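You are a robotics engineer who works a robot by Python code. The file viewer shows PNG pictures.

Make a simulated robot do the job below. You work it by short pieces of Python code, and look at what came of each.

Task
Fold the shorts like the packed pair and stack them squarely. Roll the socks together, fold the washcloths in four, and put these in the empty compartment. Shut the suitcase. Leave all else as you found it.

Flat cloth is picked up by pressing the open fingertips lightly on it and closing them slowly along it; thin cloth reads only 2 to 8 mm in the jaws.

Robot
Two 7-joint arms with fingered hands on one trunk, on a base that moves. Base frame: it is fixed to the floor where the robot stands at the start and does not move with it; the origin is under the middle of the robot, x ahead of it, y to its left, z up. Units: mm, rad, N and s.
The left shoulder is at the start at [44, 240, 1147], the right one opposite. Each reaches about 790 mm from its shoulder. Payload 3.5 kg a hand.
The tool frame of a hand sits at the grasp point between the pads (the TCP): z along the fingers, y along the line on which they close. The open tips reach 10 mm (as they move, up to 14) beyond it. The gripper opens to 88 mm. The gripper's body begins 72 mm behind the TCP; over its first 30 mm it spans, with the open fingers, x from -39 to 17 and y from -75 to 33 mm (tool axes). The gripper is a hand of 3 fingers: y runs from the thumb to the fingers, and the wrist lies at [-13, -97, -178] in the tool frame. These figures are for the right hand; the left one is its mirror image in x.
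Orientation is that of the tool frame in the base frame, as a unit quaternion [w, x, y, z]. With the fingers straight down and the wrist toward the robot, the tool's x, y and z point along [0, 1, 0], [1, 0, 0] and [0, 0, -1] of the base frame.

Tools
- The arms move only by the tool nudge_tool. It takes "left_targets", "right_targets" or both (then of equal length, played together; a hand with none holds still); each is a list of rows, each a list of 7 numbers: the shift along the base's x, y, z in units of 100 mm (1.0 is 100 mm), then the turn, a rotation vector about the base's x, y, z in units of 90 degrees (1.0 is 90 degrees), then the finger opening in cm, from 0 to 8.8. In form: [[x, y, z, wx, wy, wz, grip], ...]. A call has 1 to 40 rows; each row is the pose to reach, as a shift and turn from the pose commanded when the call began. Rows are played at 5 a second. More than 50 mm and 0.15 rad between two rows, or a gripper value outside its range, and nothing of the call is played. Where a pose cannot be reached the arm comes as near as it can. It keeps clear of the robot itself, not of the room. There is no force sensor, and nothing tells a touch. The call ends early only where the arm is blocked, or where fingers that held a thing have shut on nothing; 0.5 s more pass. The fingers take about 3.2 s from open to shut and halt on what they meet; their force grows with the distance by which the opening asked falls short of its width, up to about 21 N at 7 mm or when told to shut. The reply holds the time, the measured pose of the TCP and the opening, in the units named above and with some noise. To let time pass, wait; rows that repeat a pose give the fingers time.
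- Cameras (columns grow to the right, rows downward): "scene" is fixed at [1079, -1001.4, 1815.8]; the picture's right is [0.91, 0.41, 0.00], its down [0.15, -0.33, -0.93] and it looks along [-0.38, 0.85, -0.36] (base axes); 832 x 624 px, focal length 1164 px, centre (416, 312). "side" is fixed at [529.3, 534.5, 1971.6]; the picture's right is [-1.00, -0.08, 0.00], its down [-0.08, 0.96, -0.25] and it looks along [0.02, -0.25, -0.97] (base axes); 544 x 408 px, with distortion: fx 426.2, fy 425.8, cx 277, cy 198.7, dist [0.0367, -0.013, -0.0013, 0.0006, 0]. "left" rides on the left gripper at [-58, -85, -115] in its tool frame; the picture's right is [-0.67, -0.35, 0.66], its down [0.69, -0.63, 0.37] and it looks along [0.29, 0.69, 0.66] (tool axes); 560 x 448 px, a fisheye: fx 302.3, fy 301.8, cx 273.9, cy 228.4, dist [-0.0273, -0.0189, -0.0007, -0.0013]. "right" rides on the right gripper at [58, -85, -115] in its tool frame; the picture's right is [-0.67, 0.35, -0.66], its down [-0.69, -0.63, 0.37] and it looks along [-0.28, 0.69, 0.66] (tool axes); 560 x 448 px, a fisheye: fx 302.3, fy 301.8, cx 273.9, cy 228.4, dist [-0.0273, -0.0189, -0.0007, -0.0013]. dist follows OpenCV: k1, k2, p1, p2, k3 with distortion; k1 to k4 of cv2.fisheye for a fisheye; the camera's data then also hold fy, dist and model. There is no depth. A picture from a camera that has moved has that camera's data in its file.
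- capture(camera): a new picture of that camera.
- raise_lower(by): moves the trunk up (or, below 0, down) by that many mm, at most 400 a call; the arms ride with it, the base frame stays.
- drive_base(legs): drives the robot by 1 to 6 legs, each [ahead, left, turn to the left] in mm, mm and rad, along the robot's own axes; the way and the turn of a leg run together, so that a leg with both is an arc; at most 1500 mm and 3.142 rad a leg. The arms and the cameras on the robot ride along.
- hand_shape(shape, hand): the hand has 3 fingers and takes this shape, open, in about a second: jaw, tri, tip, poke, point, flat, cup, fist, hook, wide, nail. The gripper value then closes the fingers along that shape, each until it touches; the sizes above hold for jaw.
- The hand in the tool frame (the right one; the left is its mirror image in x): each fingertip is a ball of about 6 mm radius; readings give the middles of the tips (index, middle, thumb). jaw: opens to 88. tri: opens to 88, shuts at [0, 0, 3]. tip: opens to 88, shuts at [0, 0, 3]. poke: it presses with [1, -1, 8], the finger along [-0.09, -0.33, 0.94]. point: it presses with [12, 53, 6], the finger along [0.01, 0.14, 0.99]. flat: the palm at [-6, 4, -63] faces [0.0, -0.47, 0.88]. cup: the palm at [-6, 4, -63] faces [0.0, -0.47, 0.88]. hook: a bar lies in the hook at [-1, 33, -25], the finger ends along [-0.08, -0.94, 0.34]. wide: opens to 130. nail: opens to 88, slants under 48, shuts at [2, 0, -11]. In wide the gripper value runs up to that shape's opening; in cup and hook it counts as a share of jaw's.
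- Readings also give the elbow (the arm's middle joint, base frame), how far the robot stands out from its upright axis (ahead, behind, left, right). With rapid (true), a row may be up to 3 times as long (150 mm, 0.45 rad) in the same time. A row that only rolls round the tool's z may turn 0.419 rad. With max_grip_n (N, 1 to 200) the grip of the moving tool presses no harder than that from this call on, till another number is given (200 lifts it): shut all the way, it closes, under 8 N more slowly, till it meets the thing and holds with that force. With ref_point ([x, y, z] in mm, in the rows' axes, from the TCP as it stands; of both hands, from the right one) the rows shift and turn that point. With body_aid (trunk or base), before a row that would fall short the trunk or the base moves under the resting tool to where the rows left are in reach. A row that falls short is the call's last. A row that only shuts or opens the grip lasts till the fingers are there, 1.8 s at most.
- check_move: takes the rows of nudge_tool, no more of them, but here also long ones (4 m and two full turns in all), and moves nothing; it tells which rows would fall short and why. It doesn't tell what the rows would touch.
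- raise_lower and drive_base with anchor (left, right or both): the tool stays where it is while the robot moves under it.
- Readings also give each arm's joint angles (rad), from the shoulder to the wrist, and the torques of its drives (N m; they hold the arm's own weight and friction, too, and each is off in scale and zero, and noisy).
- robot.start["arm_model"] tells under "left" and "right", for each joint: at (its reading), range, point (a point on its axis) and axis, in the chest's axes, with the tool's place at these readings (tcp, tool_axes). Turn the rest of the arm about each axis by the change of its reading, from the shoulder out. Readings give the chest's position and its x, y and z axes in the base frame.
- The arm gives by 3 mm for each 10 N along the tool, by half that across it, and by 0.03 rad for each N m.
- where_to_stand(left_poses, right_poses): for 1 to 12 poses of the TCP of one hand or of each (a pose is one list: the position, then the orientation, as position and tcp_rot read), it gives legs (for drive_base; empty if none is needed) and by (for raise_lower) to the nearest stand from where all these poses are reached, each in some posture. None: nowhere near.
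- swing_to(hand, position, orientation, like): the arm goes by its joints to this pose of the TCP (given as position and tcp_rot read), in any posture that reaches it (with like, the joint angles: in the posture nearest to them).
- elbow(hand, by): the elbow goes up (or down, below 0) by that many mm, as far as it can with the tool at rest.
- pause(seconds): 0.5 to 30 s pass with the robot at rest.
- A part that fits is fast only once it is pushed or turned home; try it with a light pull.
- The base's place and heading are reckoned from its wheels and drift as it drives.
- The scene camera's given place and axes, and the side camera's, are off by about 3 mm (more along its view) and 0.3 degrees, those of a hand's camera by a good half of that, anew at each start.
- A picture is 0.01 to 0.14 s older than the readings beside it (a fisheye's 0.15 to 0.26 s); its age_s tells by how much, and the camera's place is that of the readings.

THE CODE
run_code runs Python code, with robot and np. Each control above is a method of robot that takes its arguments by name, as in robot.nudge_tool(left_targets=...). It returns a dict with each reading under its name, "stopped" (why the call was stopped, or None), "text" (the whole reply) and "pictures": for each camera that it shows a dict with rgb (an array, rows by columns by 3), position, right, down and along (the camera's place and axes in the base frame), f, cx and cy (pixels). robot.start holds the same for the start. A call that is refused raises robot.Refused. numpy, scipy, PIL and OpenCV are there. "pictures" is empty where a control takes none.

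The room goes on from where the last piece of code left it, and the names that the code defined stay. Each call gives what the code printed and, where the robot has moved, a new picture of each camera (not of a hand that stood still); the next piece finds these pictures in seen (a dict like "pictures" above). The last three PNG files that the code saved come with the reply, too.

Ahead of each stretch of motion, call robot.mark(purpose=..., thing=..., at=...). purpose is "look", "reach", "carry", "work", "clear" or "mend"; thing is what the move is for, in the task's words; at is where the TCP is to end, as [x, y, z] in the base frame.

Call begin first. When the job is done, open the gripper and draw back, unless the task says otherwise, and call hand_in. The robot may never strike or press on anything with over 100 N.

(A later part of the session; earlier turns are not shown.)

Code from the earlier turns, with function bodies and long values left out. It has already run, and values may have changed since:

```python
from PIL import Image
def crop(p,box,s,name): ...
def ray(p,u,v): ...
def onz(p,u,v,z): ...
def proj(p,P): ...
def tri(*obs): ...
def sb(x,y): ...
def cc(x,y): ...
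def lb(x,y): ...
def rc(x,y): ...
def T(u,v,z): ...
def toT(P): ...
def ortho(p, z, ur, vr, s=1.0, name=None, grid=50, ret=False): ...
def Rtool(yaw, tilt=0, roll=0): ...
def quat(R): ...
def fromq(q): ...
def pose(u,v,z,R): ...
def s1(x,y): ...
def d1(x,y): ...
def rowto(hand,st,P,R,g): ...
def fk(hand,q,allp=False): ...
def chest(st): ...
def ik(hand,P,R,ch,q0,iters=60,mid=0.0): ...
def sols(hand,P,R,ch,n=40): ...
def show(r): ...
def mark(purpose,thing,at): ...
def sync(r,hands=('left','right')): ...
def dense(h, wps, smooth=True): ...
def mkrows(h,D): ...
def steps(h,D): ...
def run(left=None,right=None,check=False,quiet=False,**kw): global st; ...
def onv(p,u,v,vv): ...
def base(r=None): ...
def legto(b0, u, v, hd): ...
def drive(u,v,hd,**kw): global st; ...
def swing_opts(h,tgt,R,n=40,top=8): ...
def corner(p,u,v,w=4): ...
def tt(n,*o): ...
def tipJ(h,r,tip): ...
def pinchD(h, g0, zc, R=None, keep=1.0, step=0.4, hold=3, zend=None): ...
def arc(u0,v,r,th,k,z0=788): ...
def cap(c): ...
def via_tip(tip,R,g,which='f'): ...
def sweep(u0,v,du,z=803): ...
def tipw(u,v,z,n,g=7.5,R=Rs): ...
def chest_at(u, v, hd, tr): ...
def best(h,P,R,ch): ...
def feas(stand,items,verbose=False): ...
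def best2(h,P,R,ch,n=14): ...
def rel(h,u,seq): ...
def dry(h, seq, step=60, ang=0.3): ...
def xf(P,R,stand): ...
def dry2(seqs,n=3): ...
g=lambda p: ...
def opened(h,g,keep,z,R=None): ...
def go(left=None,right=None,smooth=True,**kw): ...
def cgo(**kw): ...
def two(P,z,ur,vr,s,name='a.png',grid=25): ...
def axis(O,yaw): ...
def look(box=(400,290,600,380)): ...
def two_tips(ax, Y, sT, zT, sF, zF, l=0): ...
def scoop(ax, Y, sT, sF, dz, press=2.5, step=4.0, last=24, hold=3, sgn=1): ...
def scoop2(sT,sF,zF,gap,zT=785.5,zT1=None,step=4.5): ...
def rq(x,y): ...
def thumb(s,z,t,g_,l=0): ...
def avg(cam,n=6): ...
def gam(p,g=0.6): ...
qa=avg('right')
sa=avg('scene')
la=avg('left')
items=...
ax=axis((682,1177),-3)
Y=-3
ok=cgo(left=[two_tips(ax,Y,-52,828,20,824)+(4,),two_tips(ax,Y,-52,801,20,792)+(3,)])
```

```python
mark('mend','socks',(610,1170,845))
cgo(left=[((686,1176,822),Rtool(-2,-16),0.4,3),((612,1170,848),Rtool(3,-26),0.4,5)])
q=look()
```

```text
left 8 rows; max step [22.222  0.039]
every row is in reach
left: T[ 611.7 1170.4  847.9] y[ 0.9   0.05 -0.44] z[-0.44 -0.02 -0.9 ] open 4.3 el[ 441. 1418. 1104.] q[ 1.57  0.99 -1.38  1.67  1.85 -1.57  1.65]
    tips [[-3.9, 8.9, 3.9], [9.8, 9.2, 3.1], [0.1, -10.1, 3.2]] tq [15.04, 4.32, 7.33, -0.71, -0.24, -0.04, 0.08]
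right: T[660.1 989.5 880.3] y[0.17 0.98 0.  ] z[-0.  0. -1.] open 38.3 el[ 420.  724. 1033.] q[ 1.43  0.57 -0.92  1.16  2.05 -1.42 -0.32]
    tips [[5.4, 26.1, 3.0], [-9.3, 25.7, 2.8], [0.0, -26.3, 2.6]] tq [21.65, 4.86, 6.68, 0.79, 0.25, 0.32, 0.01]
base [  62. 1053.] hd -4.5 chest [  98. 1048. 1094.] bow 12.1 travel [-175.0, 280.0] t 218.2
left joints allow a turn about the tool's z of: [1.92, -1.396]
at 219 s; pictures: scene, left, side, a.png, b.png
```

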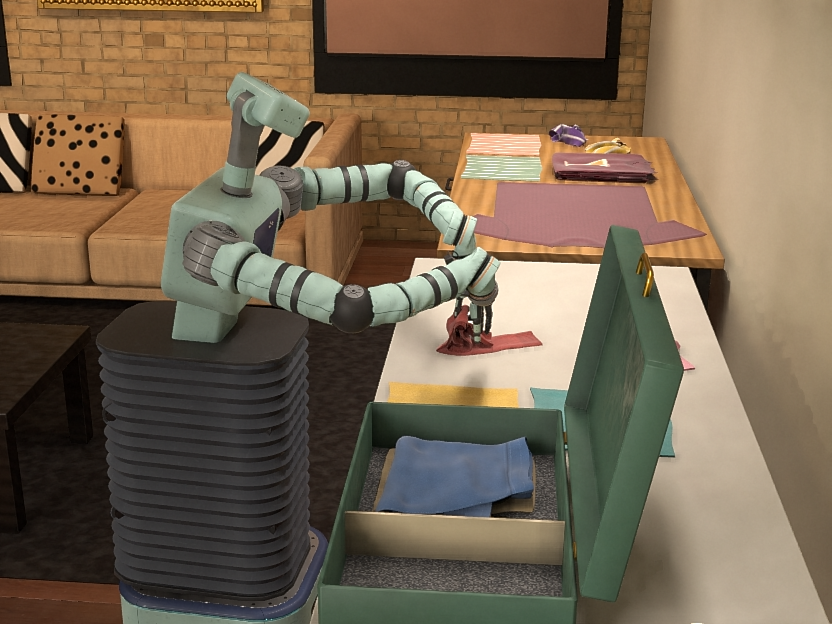

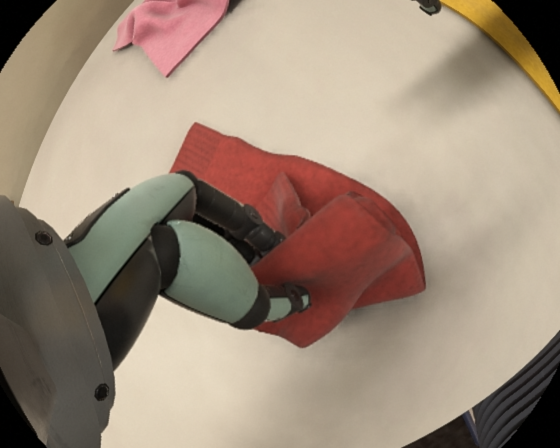

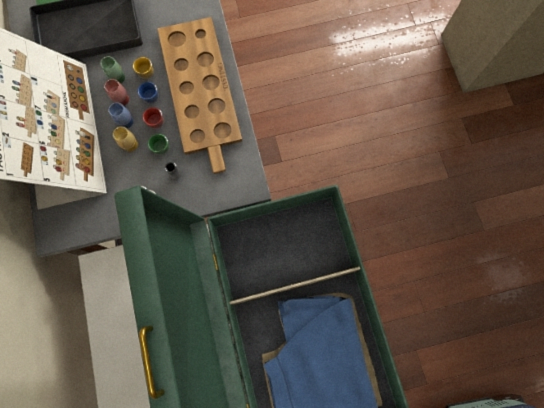

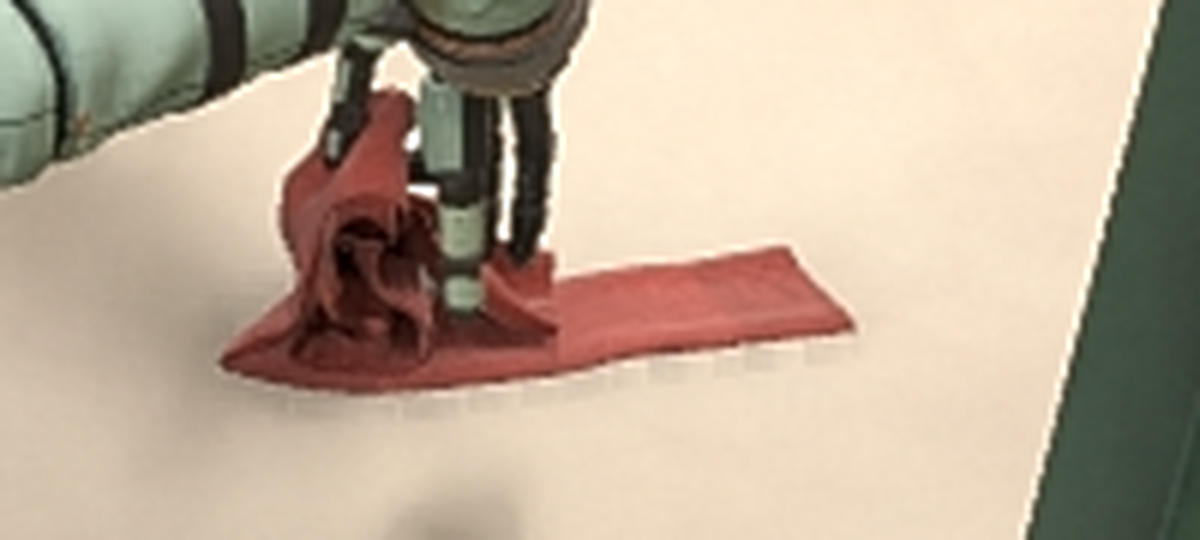

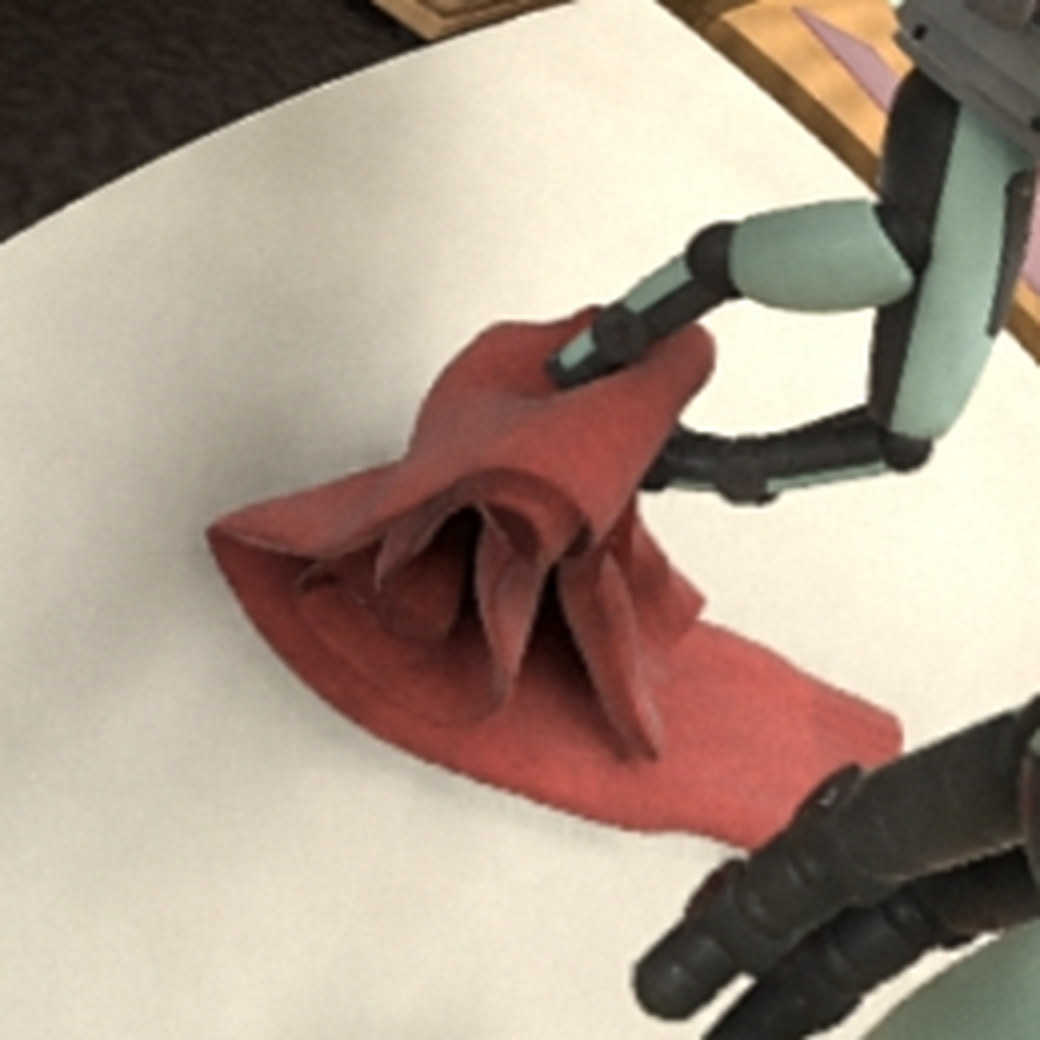

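```python
ax=axis((682,1177),8);Y=6
mark('mend','socks',ax(25,795))
W=[((645,1172,870),Rtool(5,-30),0.4,2),((716,1182,862),Rtool(8,-32),0.4,4),((704,1180,822),Rtool(8,-28),0.4,3),((686,1177,800),Rtool(6,-22),0.4,3),
   two_tips(ax,Y,-8,801,26,790.5)+(3,),two_tips(ax,Y,-8,801,66,789.5)+(6,)]
cgo(left=W)
q=look()
```

```text
left 21 rows; max step [23.637  0.039]
every row is in reach
left: T[ 710.9 1181.3  798.8] y[ 0.98  0.11 -0.15] z[-0.15 -0.02 -0.99] open 65.9 el[ 451. 1393. 1070.] q[ 1.49  0.87 -1.42  1.41  1.41 -1.28  1.58]
    tips [[-5.1, 36.8, 4.1], [8.7, 36.6, 3.1], [-0.3, -44.1, 1.3]] tq [14.9, 3.7, 6.74, -0.35, -0.3, 0.03, 0.04]
right: T[660.  989.4 880.5] y[0.17 0.98 0.  ] z[-0.  0. -1.] open 38.3 el[ 420.  724. 1033.] q[ 1.43  0.57 -0.92  1.16  2.05 -1.42 -0.32]
    tips [[5.4, 26.1, 3.0], [-9.3, 25.7, 2.8], [0.0, -26.3, 2.6]] tq [21.85, 4.34, 6.6, 0.67, 0.28, 0.31, -0.02]
base [  62. 1053.] hd -4.5 chest [  98. 1048. 1095.] bow 12.1 travel [-175.0, 280.0] t 223.8
left joints allow a turn about the tool's z of: [1.571, -1.396]
at 225 s; pictures: scene, left, side, a.png, b.png
```

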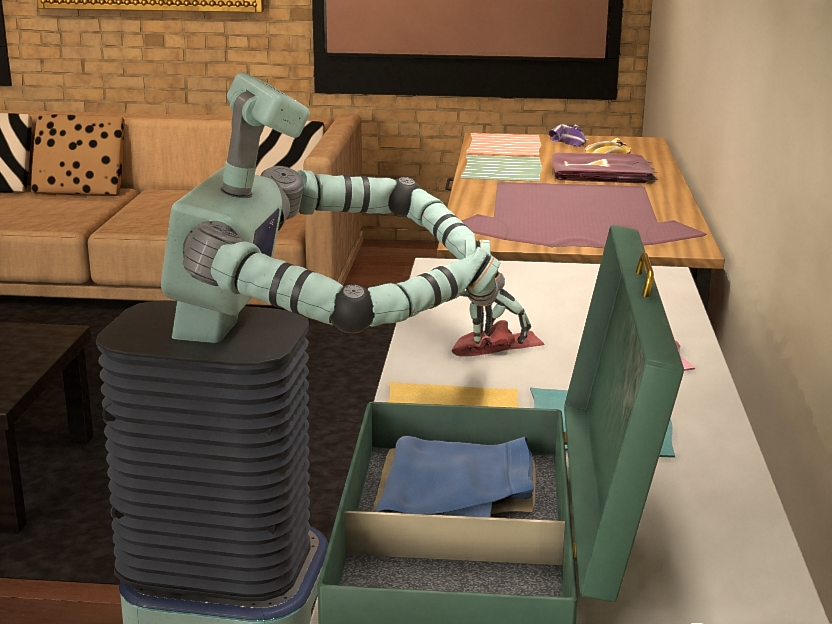

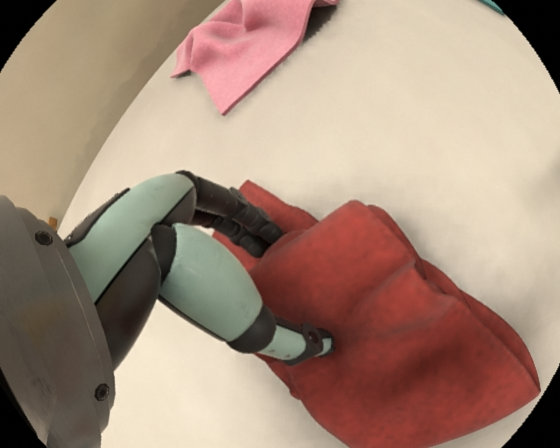

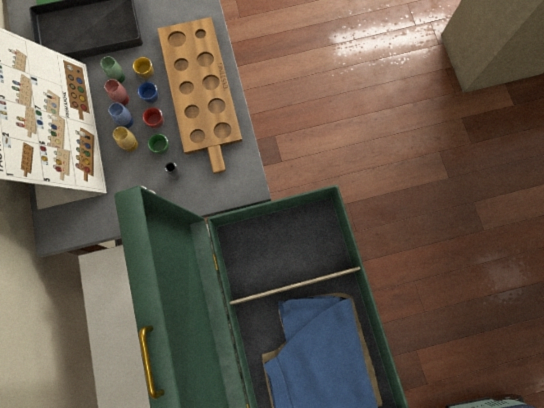

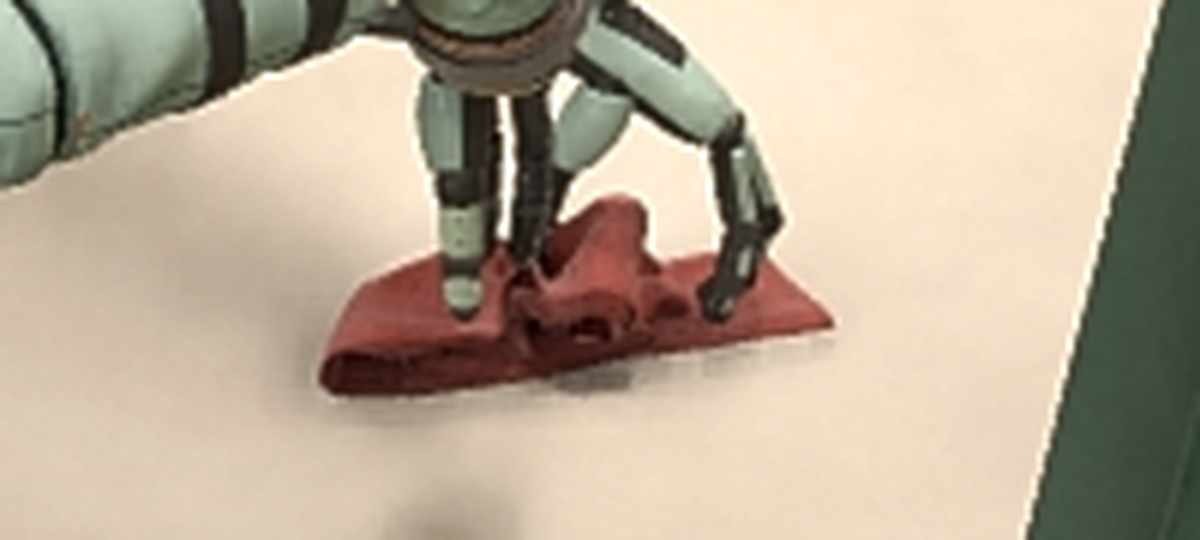

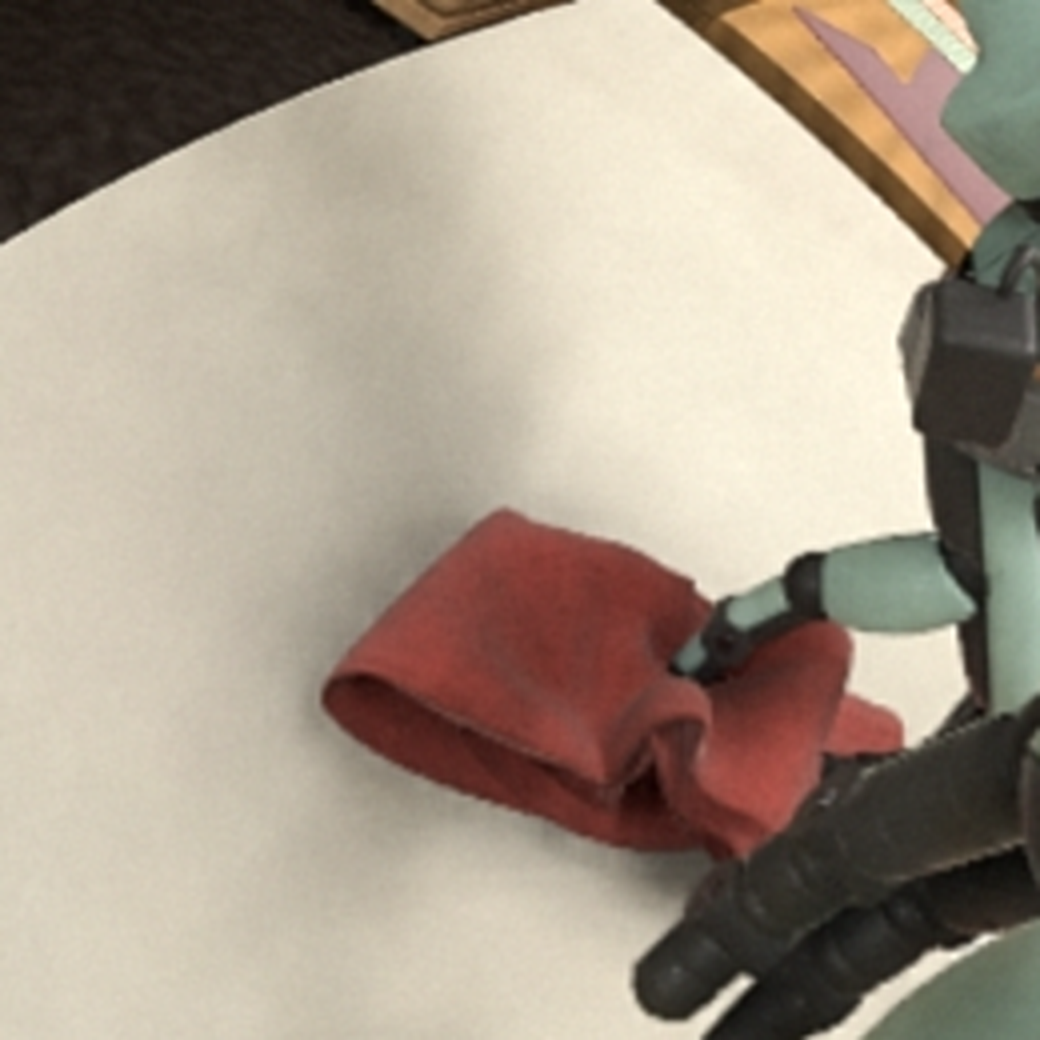

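```python
mark('mend','socks',(690,1195,880))
cgo(left=[((712,1182,845),Rtool(6,-10),6.2,3),((690,1200,885),Rtool(-15,-25),5.0,4)])
qa=avg('right');sa=avg('scene');la=avg('left')
crop(gam(qa),(160,90,340,240),6,'a.png');crop(gam(sa),(438,312,558,362),10,'b.png')
P21={'left':gam(la,.75),'right':gam(qa,.75)}
two(P21,795,(540,820),(1070,1290),2.8,'c.png')
```

```text
left 7 rows; max step [19.796  0.112]
every row is in reach
left: T[ 690.3 1201.1  885.4] y[ 0.88 -0.24 -0.42] z[-0.41  0.11 -0.91] open 49.9 el[ 451. 1394. 1108.] q[ 1.6   0.92 -1.3   1.27  1.97 -1.58  1.  ]
    tips [[-4.8, 31.0, 3.7], [8.5, 31.4, 3.2], [-0.5, -31.6, 2.6]] tq [16.44, 3.78, 6.8, -0.89, -0.03, 0.02, 0.03]
right: T[659.8 989.7 880.5] y[0.17 0.98 0.  ] z[ 0.  0. -1.] open 38.3 el[ 420.  724. 1033.] q[ 1.43  0.57 -0.92  1.17  2.05 -1.42 -0.31]
    tips [[5.4, 26.1, 3.0], [-9.3, 25.7, 2.8], [0.0, -26.3, 2.6]] tq [21.63, 4.87, 6.58, 0.48, 0.26, 0.31, -0.05]
base [  62. 1052.] hd -4.5 chest [  98. 1048. 1095.] bow 12.1 travel [-175.0, 280.0] t 227.8
left joints allow a turn about the tool's z of: [1.047, -1.571]
at 228 s; pictures: scene, left, side, a.png, b.png, c.png
```

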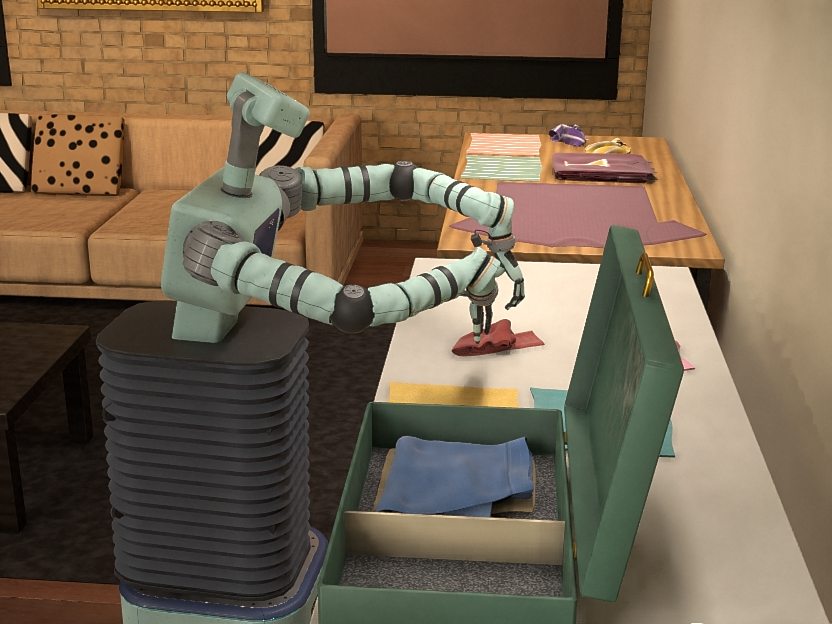

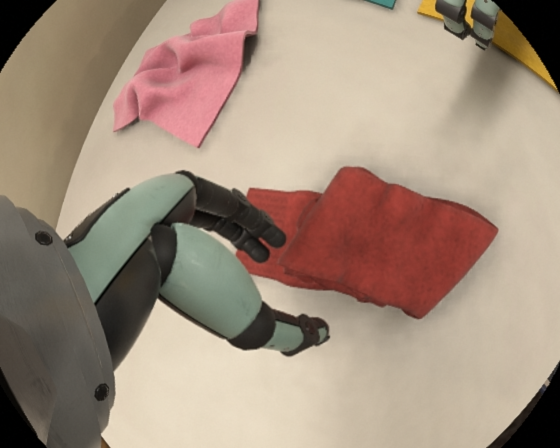

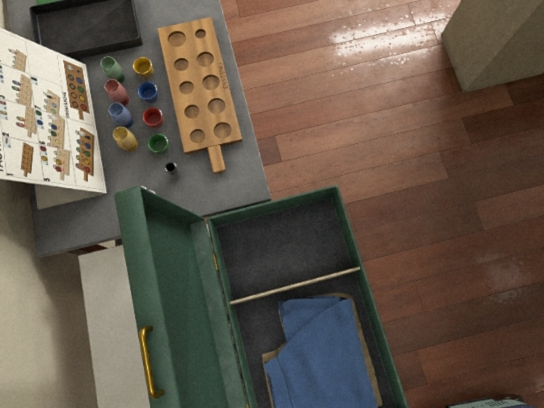

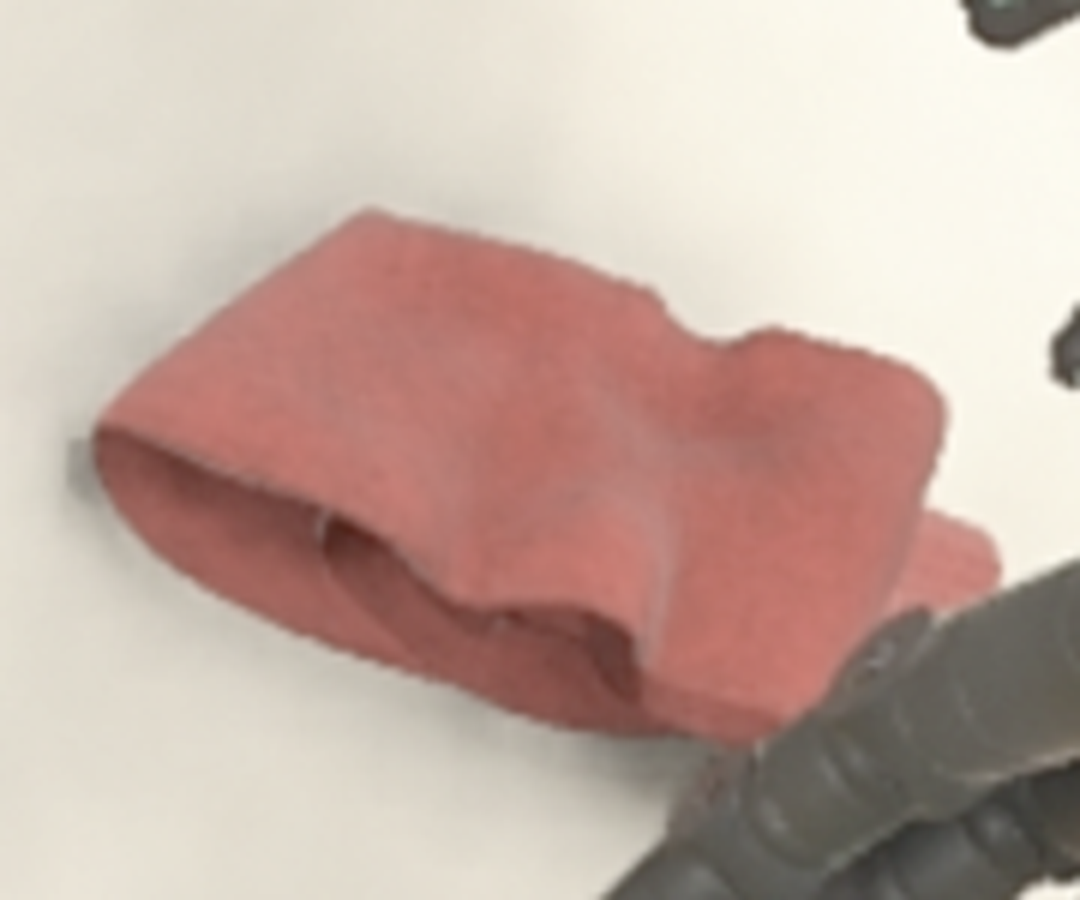

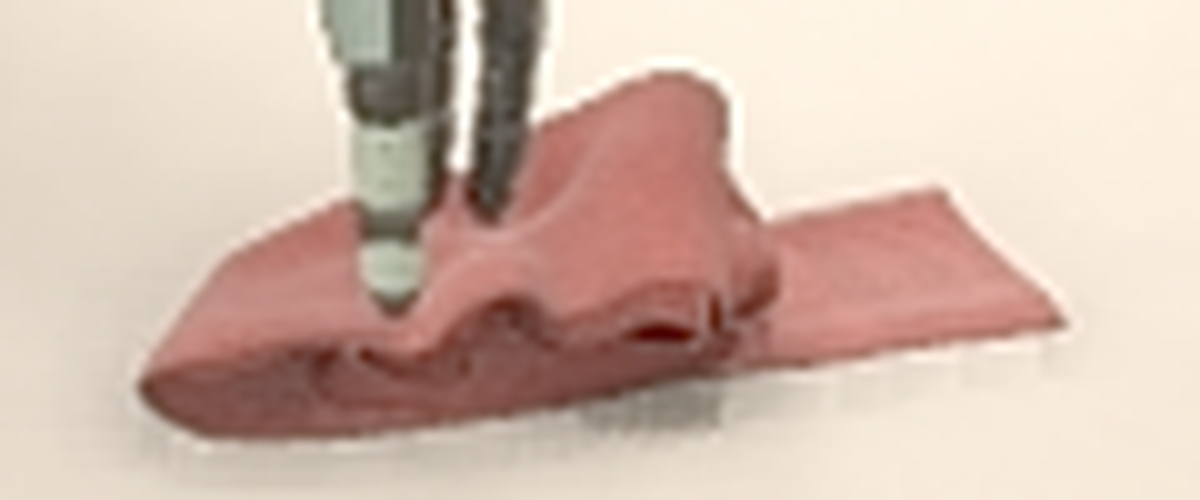

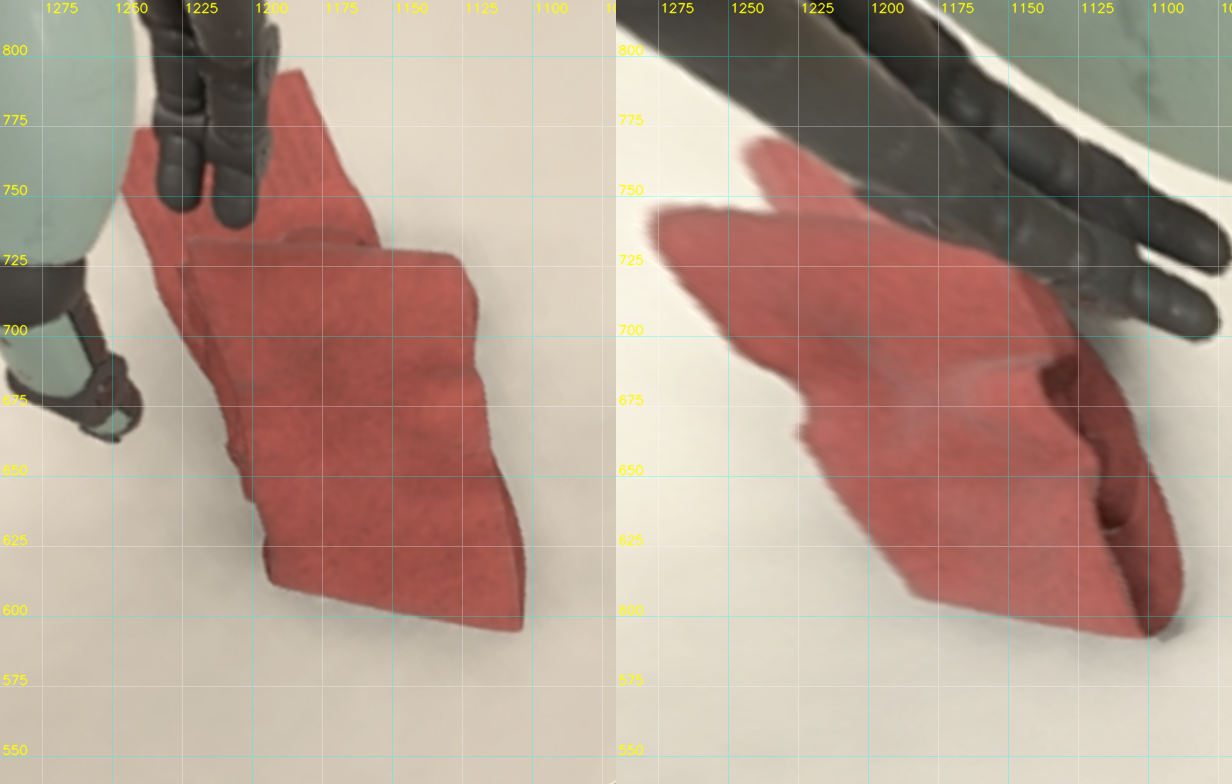

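```python
crop(gam(la,.7),(240,150,420,310),6,'a.png')
def sc(x,y): return (sa,438+x/10-.5,312+y/10-.5)
def rc(x,y): return (qa,160+x/6-.5,90+y/6-.5)
tt('nose left top',sc(700,80),rc(930,385))
tt('nose left top',sc(700,80),(la,286,264))
tt('nose left top',rc(930,385),(la,286,264))
tt('nose right',sc(715,295),(la,343,168))
tt('cuff corner',sc(1065,322),(la,249,188))
tt('rear right',sc(140,385),(la,497,230))
tt('rear right',rc(97,432),(la,497,230))
tt('bump',sc(775,275),(la,300,225))
```

```text
nose left top [ 697.  1179.1  842.9] [6.0, 6.0] [(507.5, 319.5), (314.5, 153.7)]
nose left top [ 704.4 1207.   830. ] [10.1, 10.1] [(507.5, 319.5), (286, 264)]
nose left top [ 712.3 1208.9  832.8] [1.6, 1.6] [(314.5, 153.7), (286, 264)]
nose right [ 710.2 1128.1  809.1] [11.5, 11.5] [(509.0, 341.0), (343, 168)]
cuff corner [ 789.  1181.5  785.3] [10.7, 10.7] [(544.0, 343.7), (249, 188)]
rear right [ 581.9 1103.3  786.6] [11.2, 11.2] [(451.5, 350.0), (497, 230)]
rear right [ 593.7 1104.   789.9] [0.4, 0.4] [(175.7, 161.5), (497, 230)]
bump [ 723.7 1184.   791.8] [11.1, 11.1] [(515.0, 339.0), (300, 225)]
at 228 s; pictures: a.png
```

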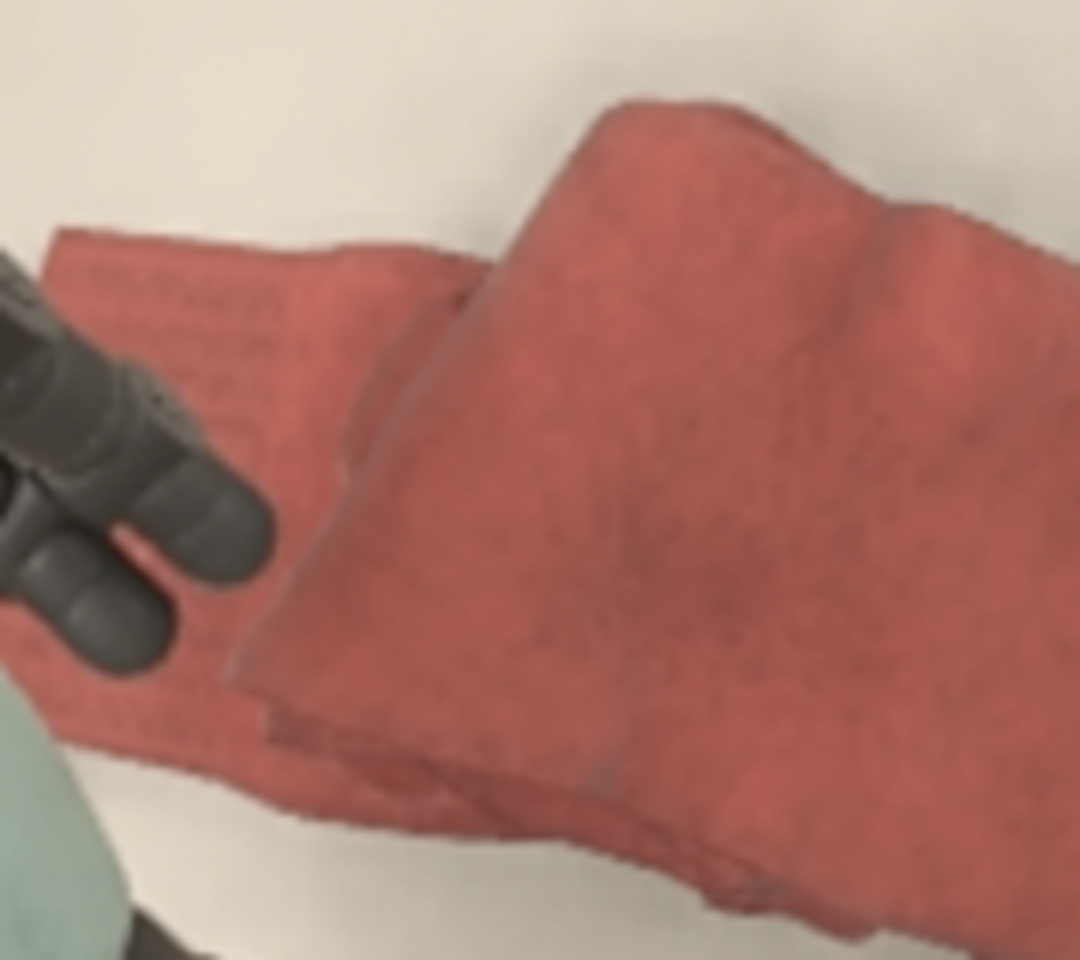

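```python
ax=axis((718,1175),-2);Y=-2
mark('mend','socks',ax(-22,811))
ok=cgo(left=[two_tips(ax,Y,-42,835,26,840)+(4,),two_tips(ax,Y,-42,803,26,814)+(3,)])
if ok:
    D=[two_tips(ax,Y,-42+10*f,803+4*f,26-38*f,814-2*f) for f in np.linspace(0,1,10)[1:]]
    D+=[(D[-1][0],D[-1][1],0.3)]*3
    run(D)
    cgo(left=[((690,1174,860),Rtool(0,5),0.3,3),((660,1168,930),Rtool(5,-5),0.3,4)])
q=look(box=(400,250,600,380))
```

```text
left 7 rows; max step [18.253  0.139]
every row is in reach
left: T[ 709.5 1175.8  811.5] y[ 0.99 -0.03  0.16] z[ 0.16 -0.01 -0.99] open 56.9 el[ 433. 1425. 1054.] q[ 1.38  0.96 -1.37  1.67  0.92 -1.21  1.75]
    tips [[-5.2, 33.9, 4.0], [9.3, 33.8, 3.2], [0.0, -33.9, 2.9]] tq [14.05, 4.16, 7.15, 0.28, -0.34, -0.05, 0.11]
right: T[659.9 989.6 880.5] y[0.17 0.98 0.  ] z[ 0.  0. -1.] open 38.3 el[ 420.  724. 1033.] q[ 1.43  0.57 -0.92  1.16  2.05 -1.42 -0.32]
    tips [[5.4, 26.1, 3.0], [-9.3, 25.7, 2.8], [0.0, -26.3, 2.6]] tq [21.56, 4.06, 6.59, 0.5, 0.28, 0.29, -0.08]
base [  62. 1053.] hd -4.5 chest [  98. 1048. 1095.] bow 12.1 travel [-175.0, 280.0] t 229.5
left joints allow a turn about the tool's z of: [0.698, -1.222]
left: T[ 695.3 1176.3  812.8] y[ 0.97 -0.03  0.24] z[ 0.24 -0.01 -0.97] open 4.1 el[ 425. 1436. 1046.] q[ 1.33  0.98 -1.36  1.78  0.78 -1.28  1.87]
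    tips [[-4.7, 7.5, 3.6], [9.5, 7.5, 2.7], [0.0, -9.9, 2.1]] tq [13.84, 4.55, 7.0, 0.79, -0.4, -0.06, 0.05]
right: T[660.  989.5 880.4] y[0.17 0.98 0.  ] z[-0.  0. -1.] open 38.3 el[ 420.  724. 1033.] q[ 1.43  0.57 -0.92  1.16  2.05 -1.42 -0.32]
    tips [[5.4, 26.1, 3.0], [-9.3, 25.7, 2.8], [0.0, -26.3, 2.6]] tq [21.75, 4.48, 6.64, 0.68, 0.27, 0.3, -0.01]
base [  62. 1052.] hd -4.5 chest [  98. 1048. 1094.] bow 12.1 travel [-175.0, 280.0] t 232.7
left joints allow a turn about the tool's z of: [0.873, -1.047]
left 7 rows; max step [25.239  0.054]
every row is in reach
left: T[ 660.5 1168.2  930.1] y[ 0.99  0.09 -0.09] z[-0.09 -0.   -1.  ] open 2.5 el[ 436. 1425. 1136.] q[ 1.66  1.05 -1.32  1.78  1.6  -1.61  1.81]
    tips [[-4.8, 7.0, 3.5], [10.0, 7.1, 2.8], [0.1, -12.2, 2.7]] tq [15.02, 3.14, 7.14, -1.17, -0.3, -0.1, 0.09]
right: T[660.2 989.4 880.2] y[0.17 0.98 0.  ] z[-0.  0. -1.] open 38.3 el[ 419.  724. 1033.] q[ 1.43  0.57 -0.92  1.16  2.05 -1.42 -0.32]
    tips [[5.4, 26.1, 3.0], [-9.3, 25.7, 2.8], [0.0, -26.3, 2.6]] tq [21.75, 4.35, 6.6, 0.87, 0.24, 0.32, 0.01]
base [  62. 1053.] hd -4.5 chest [  98. 1048. 1095.] bow 12.0 travel [-175.0, 280.0] t 234.7
left joints allow a turn about the tool's z of: [2.269, -1.571]
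at 235 s; pictures: scene, left, side, a.png, b.png
```

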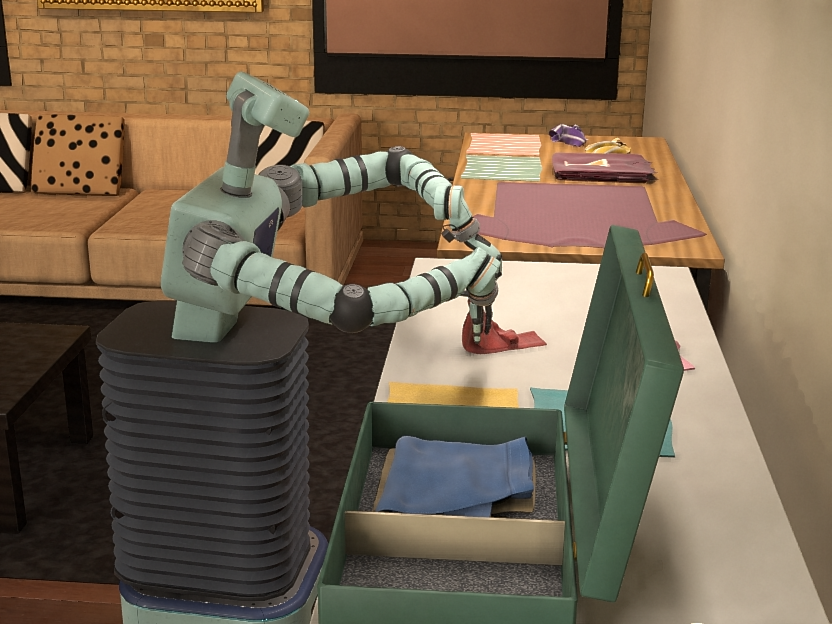

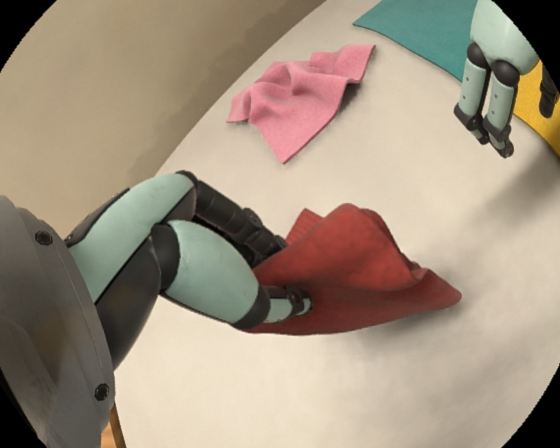

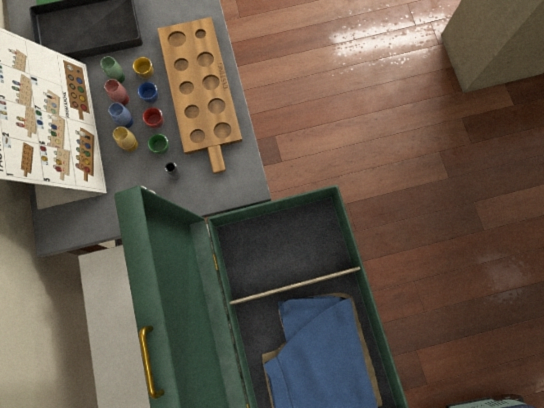

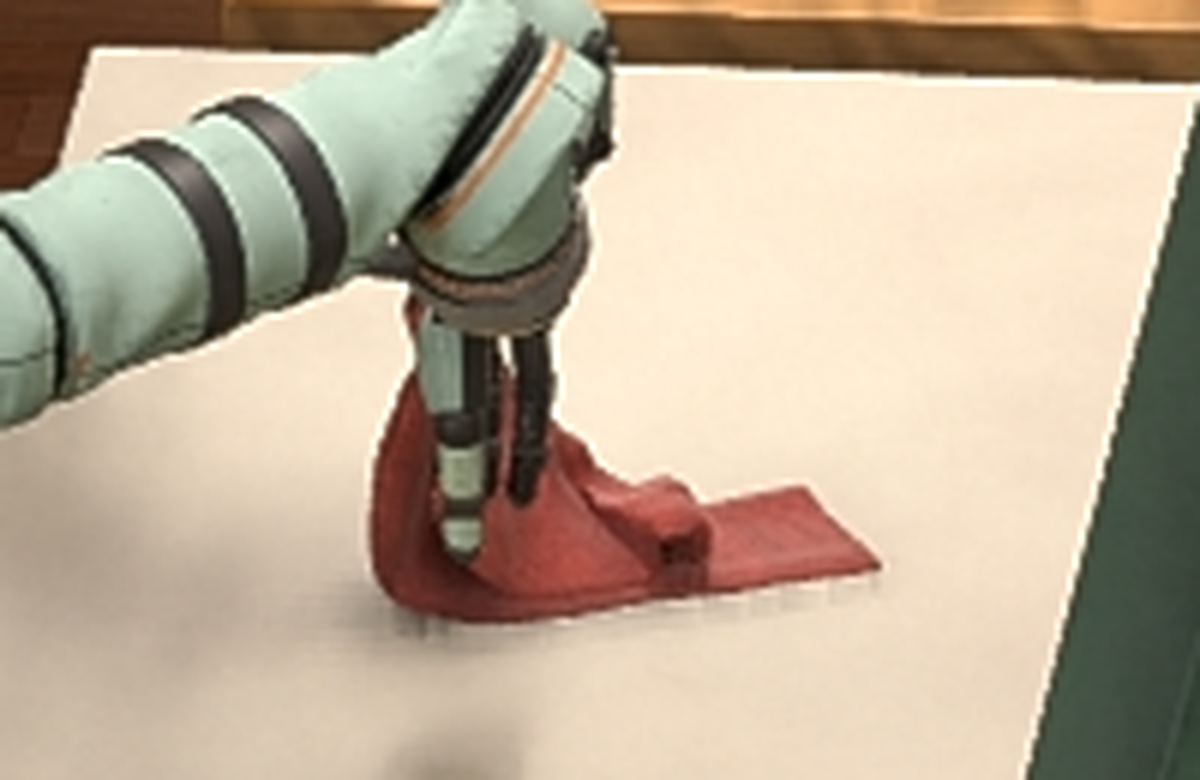

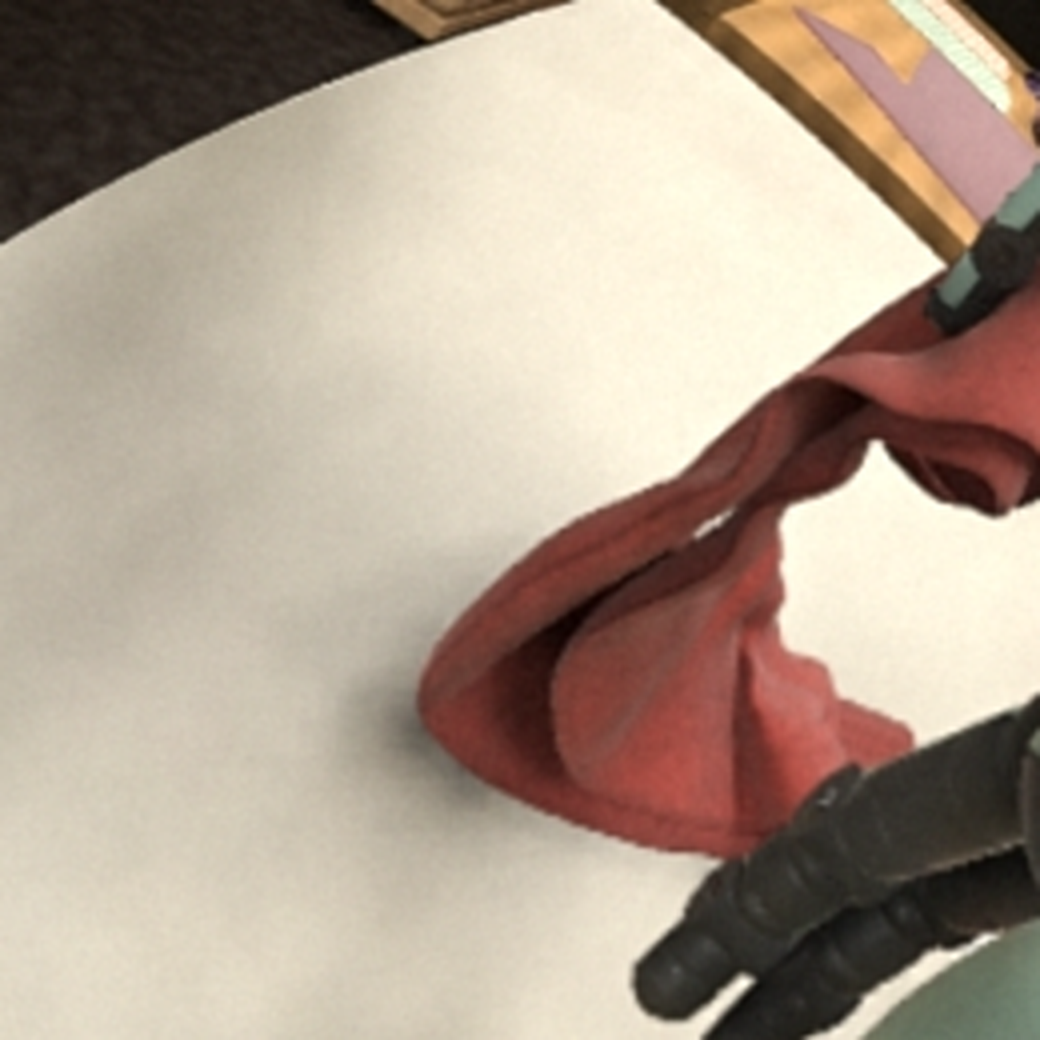

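```python
sd=(62,1053,-4.5,175)
print(feas(sd,[('left',(735,1150,1110),Rtool(-60,15)),('left',(610,1345,808),Rtool(-55,-54)),('left',(735,1135,790),Rtool(-42,0)),('left',(640,1300,980),Rtool(-45,0)),('left',(510,1480,810),Rtool(-50,20)),('left',(620,1330,800),Rtool(-50,30))]))
mark('mend','socks',(730,1150,1115))
cgo(left=[((700,1170,1020),Rtool(-20,5),0.2,4),((730,1150,1115),Rtool(-58,15),0.2,6)])
p=cap('scene');crop(p,(400,160,620,380),5,'a.png');Image.fromarray(cap('right')['rgb']).resize((1120,896),Image.LANCZOS).save('b.png')
```

```text
[0.99, 0.8, 1.16, 0.78, 0.53, 0.66]
left 10 rows; max step [32.616  0.117]
every row is in reach
left: T[ 730.1 1150.6 1115.5] y[ 0.51 -0.82  0.26] z[ 0.14 -0.22 -0.97] open 3.2 el[ 441. 1412. 1142.] q[ 1.65  0.99 -0.8   1.22  2.17 -1.38  0.05]
    tips [[-4.8, 8.6, 3.8], [8.6, 7.1, 2.5], [-2.3, -10.1, 3.0]] tq [15.51, 4.41, 6.92, 0.96, 0.06, 0.32, 0.14]
right: T[660.  989.5 880.5] y[0.17 0.98 0.  ] z[ 0.  0. -1.] open 38.3 el[ 419.  724. 1033.] q[ 1.43  0.57 -0.92  1.16  2.05 -1.42 -0.32]
    tips [[5.4, 26.1, 3.0], [-9.3, 25.7, 2.8], [0.0, -26.3, 2.6]] tq [21.45, 4.5, 6.66, 0.48, 0.27, 0.28, -0.07]
base [  62. 1053.] hd -4.5 chest [  98. 1048. 1095.] bow 12.1 travel [-175.0, 280.0] t 237.8
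left joints allow a turn about the tool's z of: [0.698, -2.618]
at 239 s; pictures: scene, left, side, a.png, b.png
```

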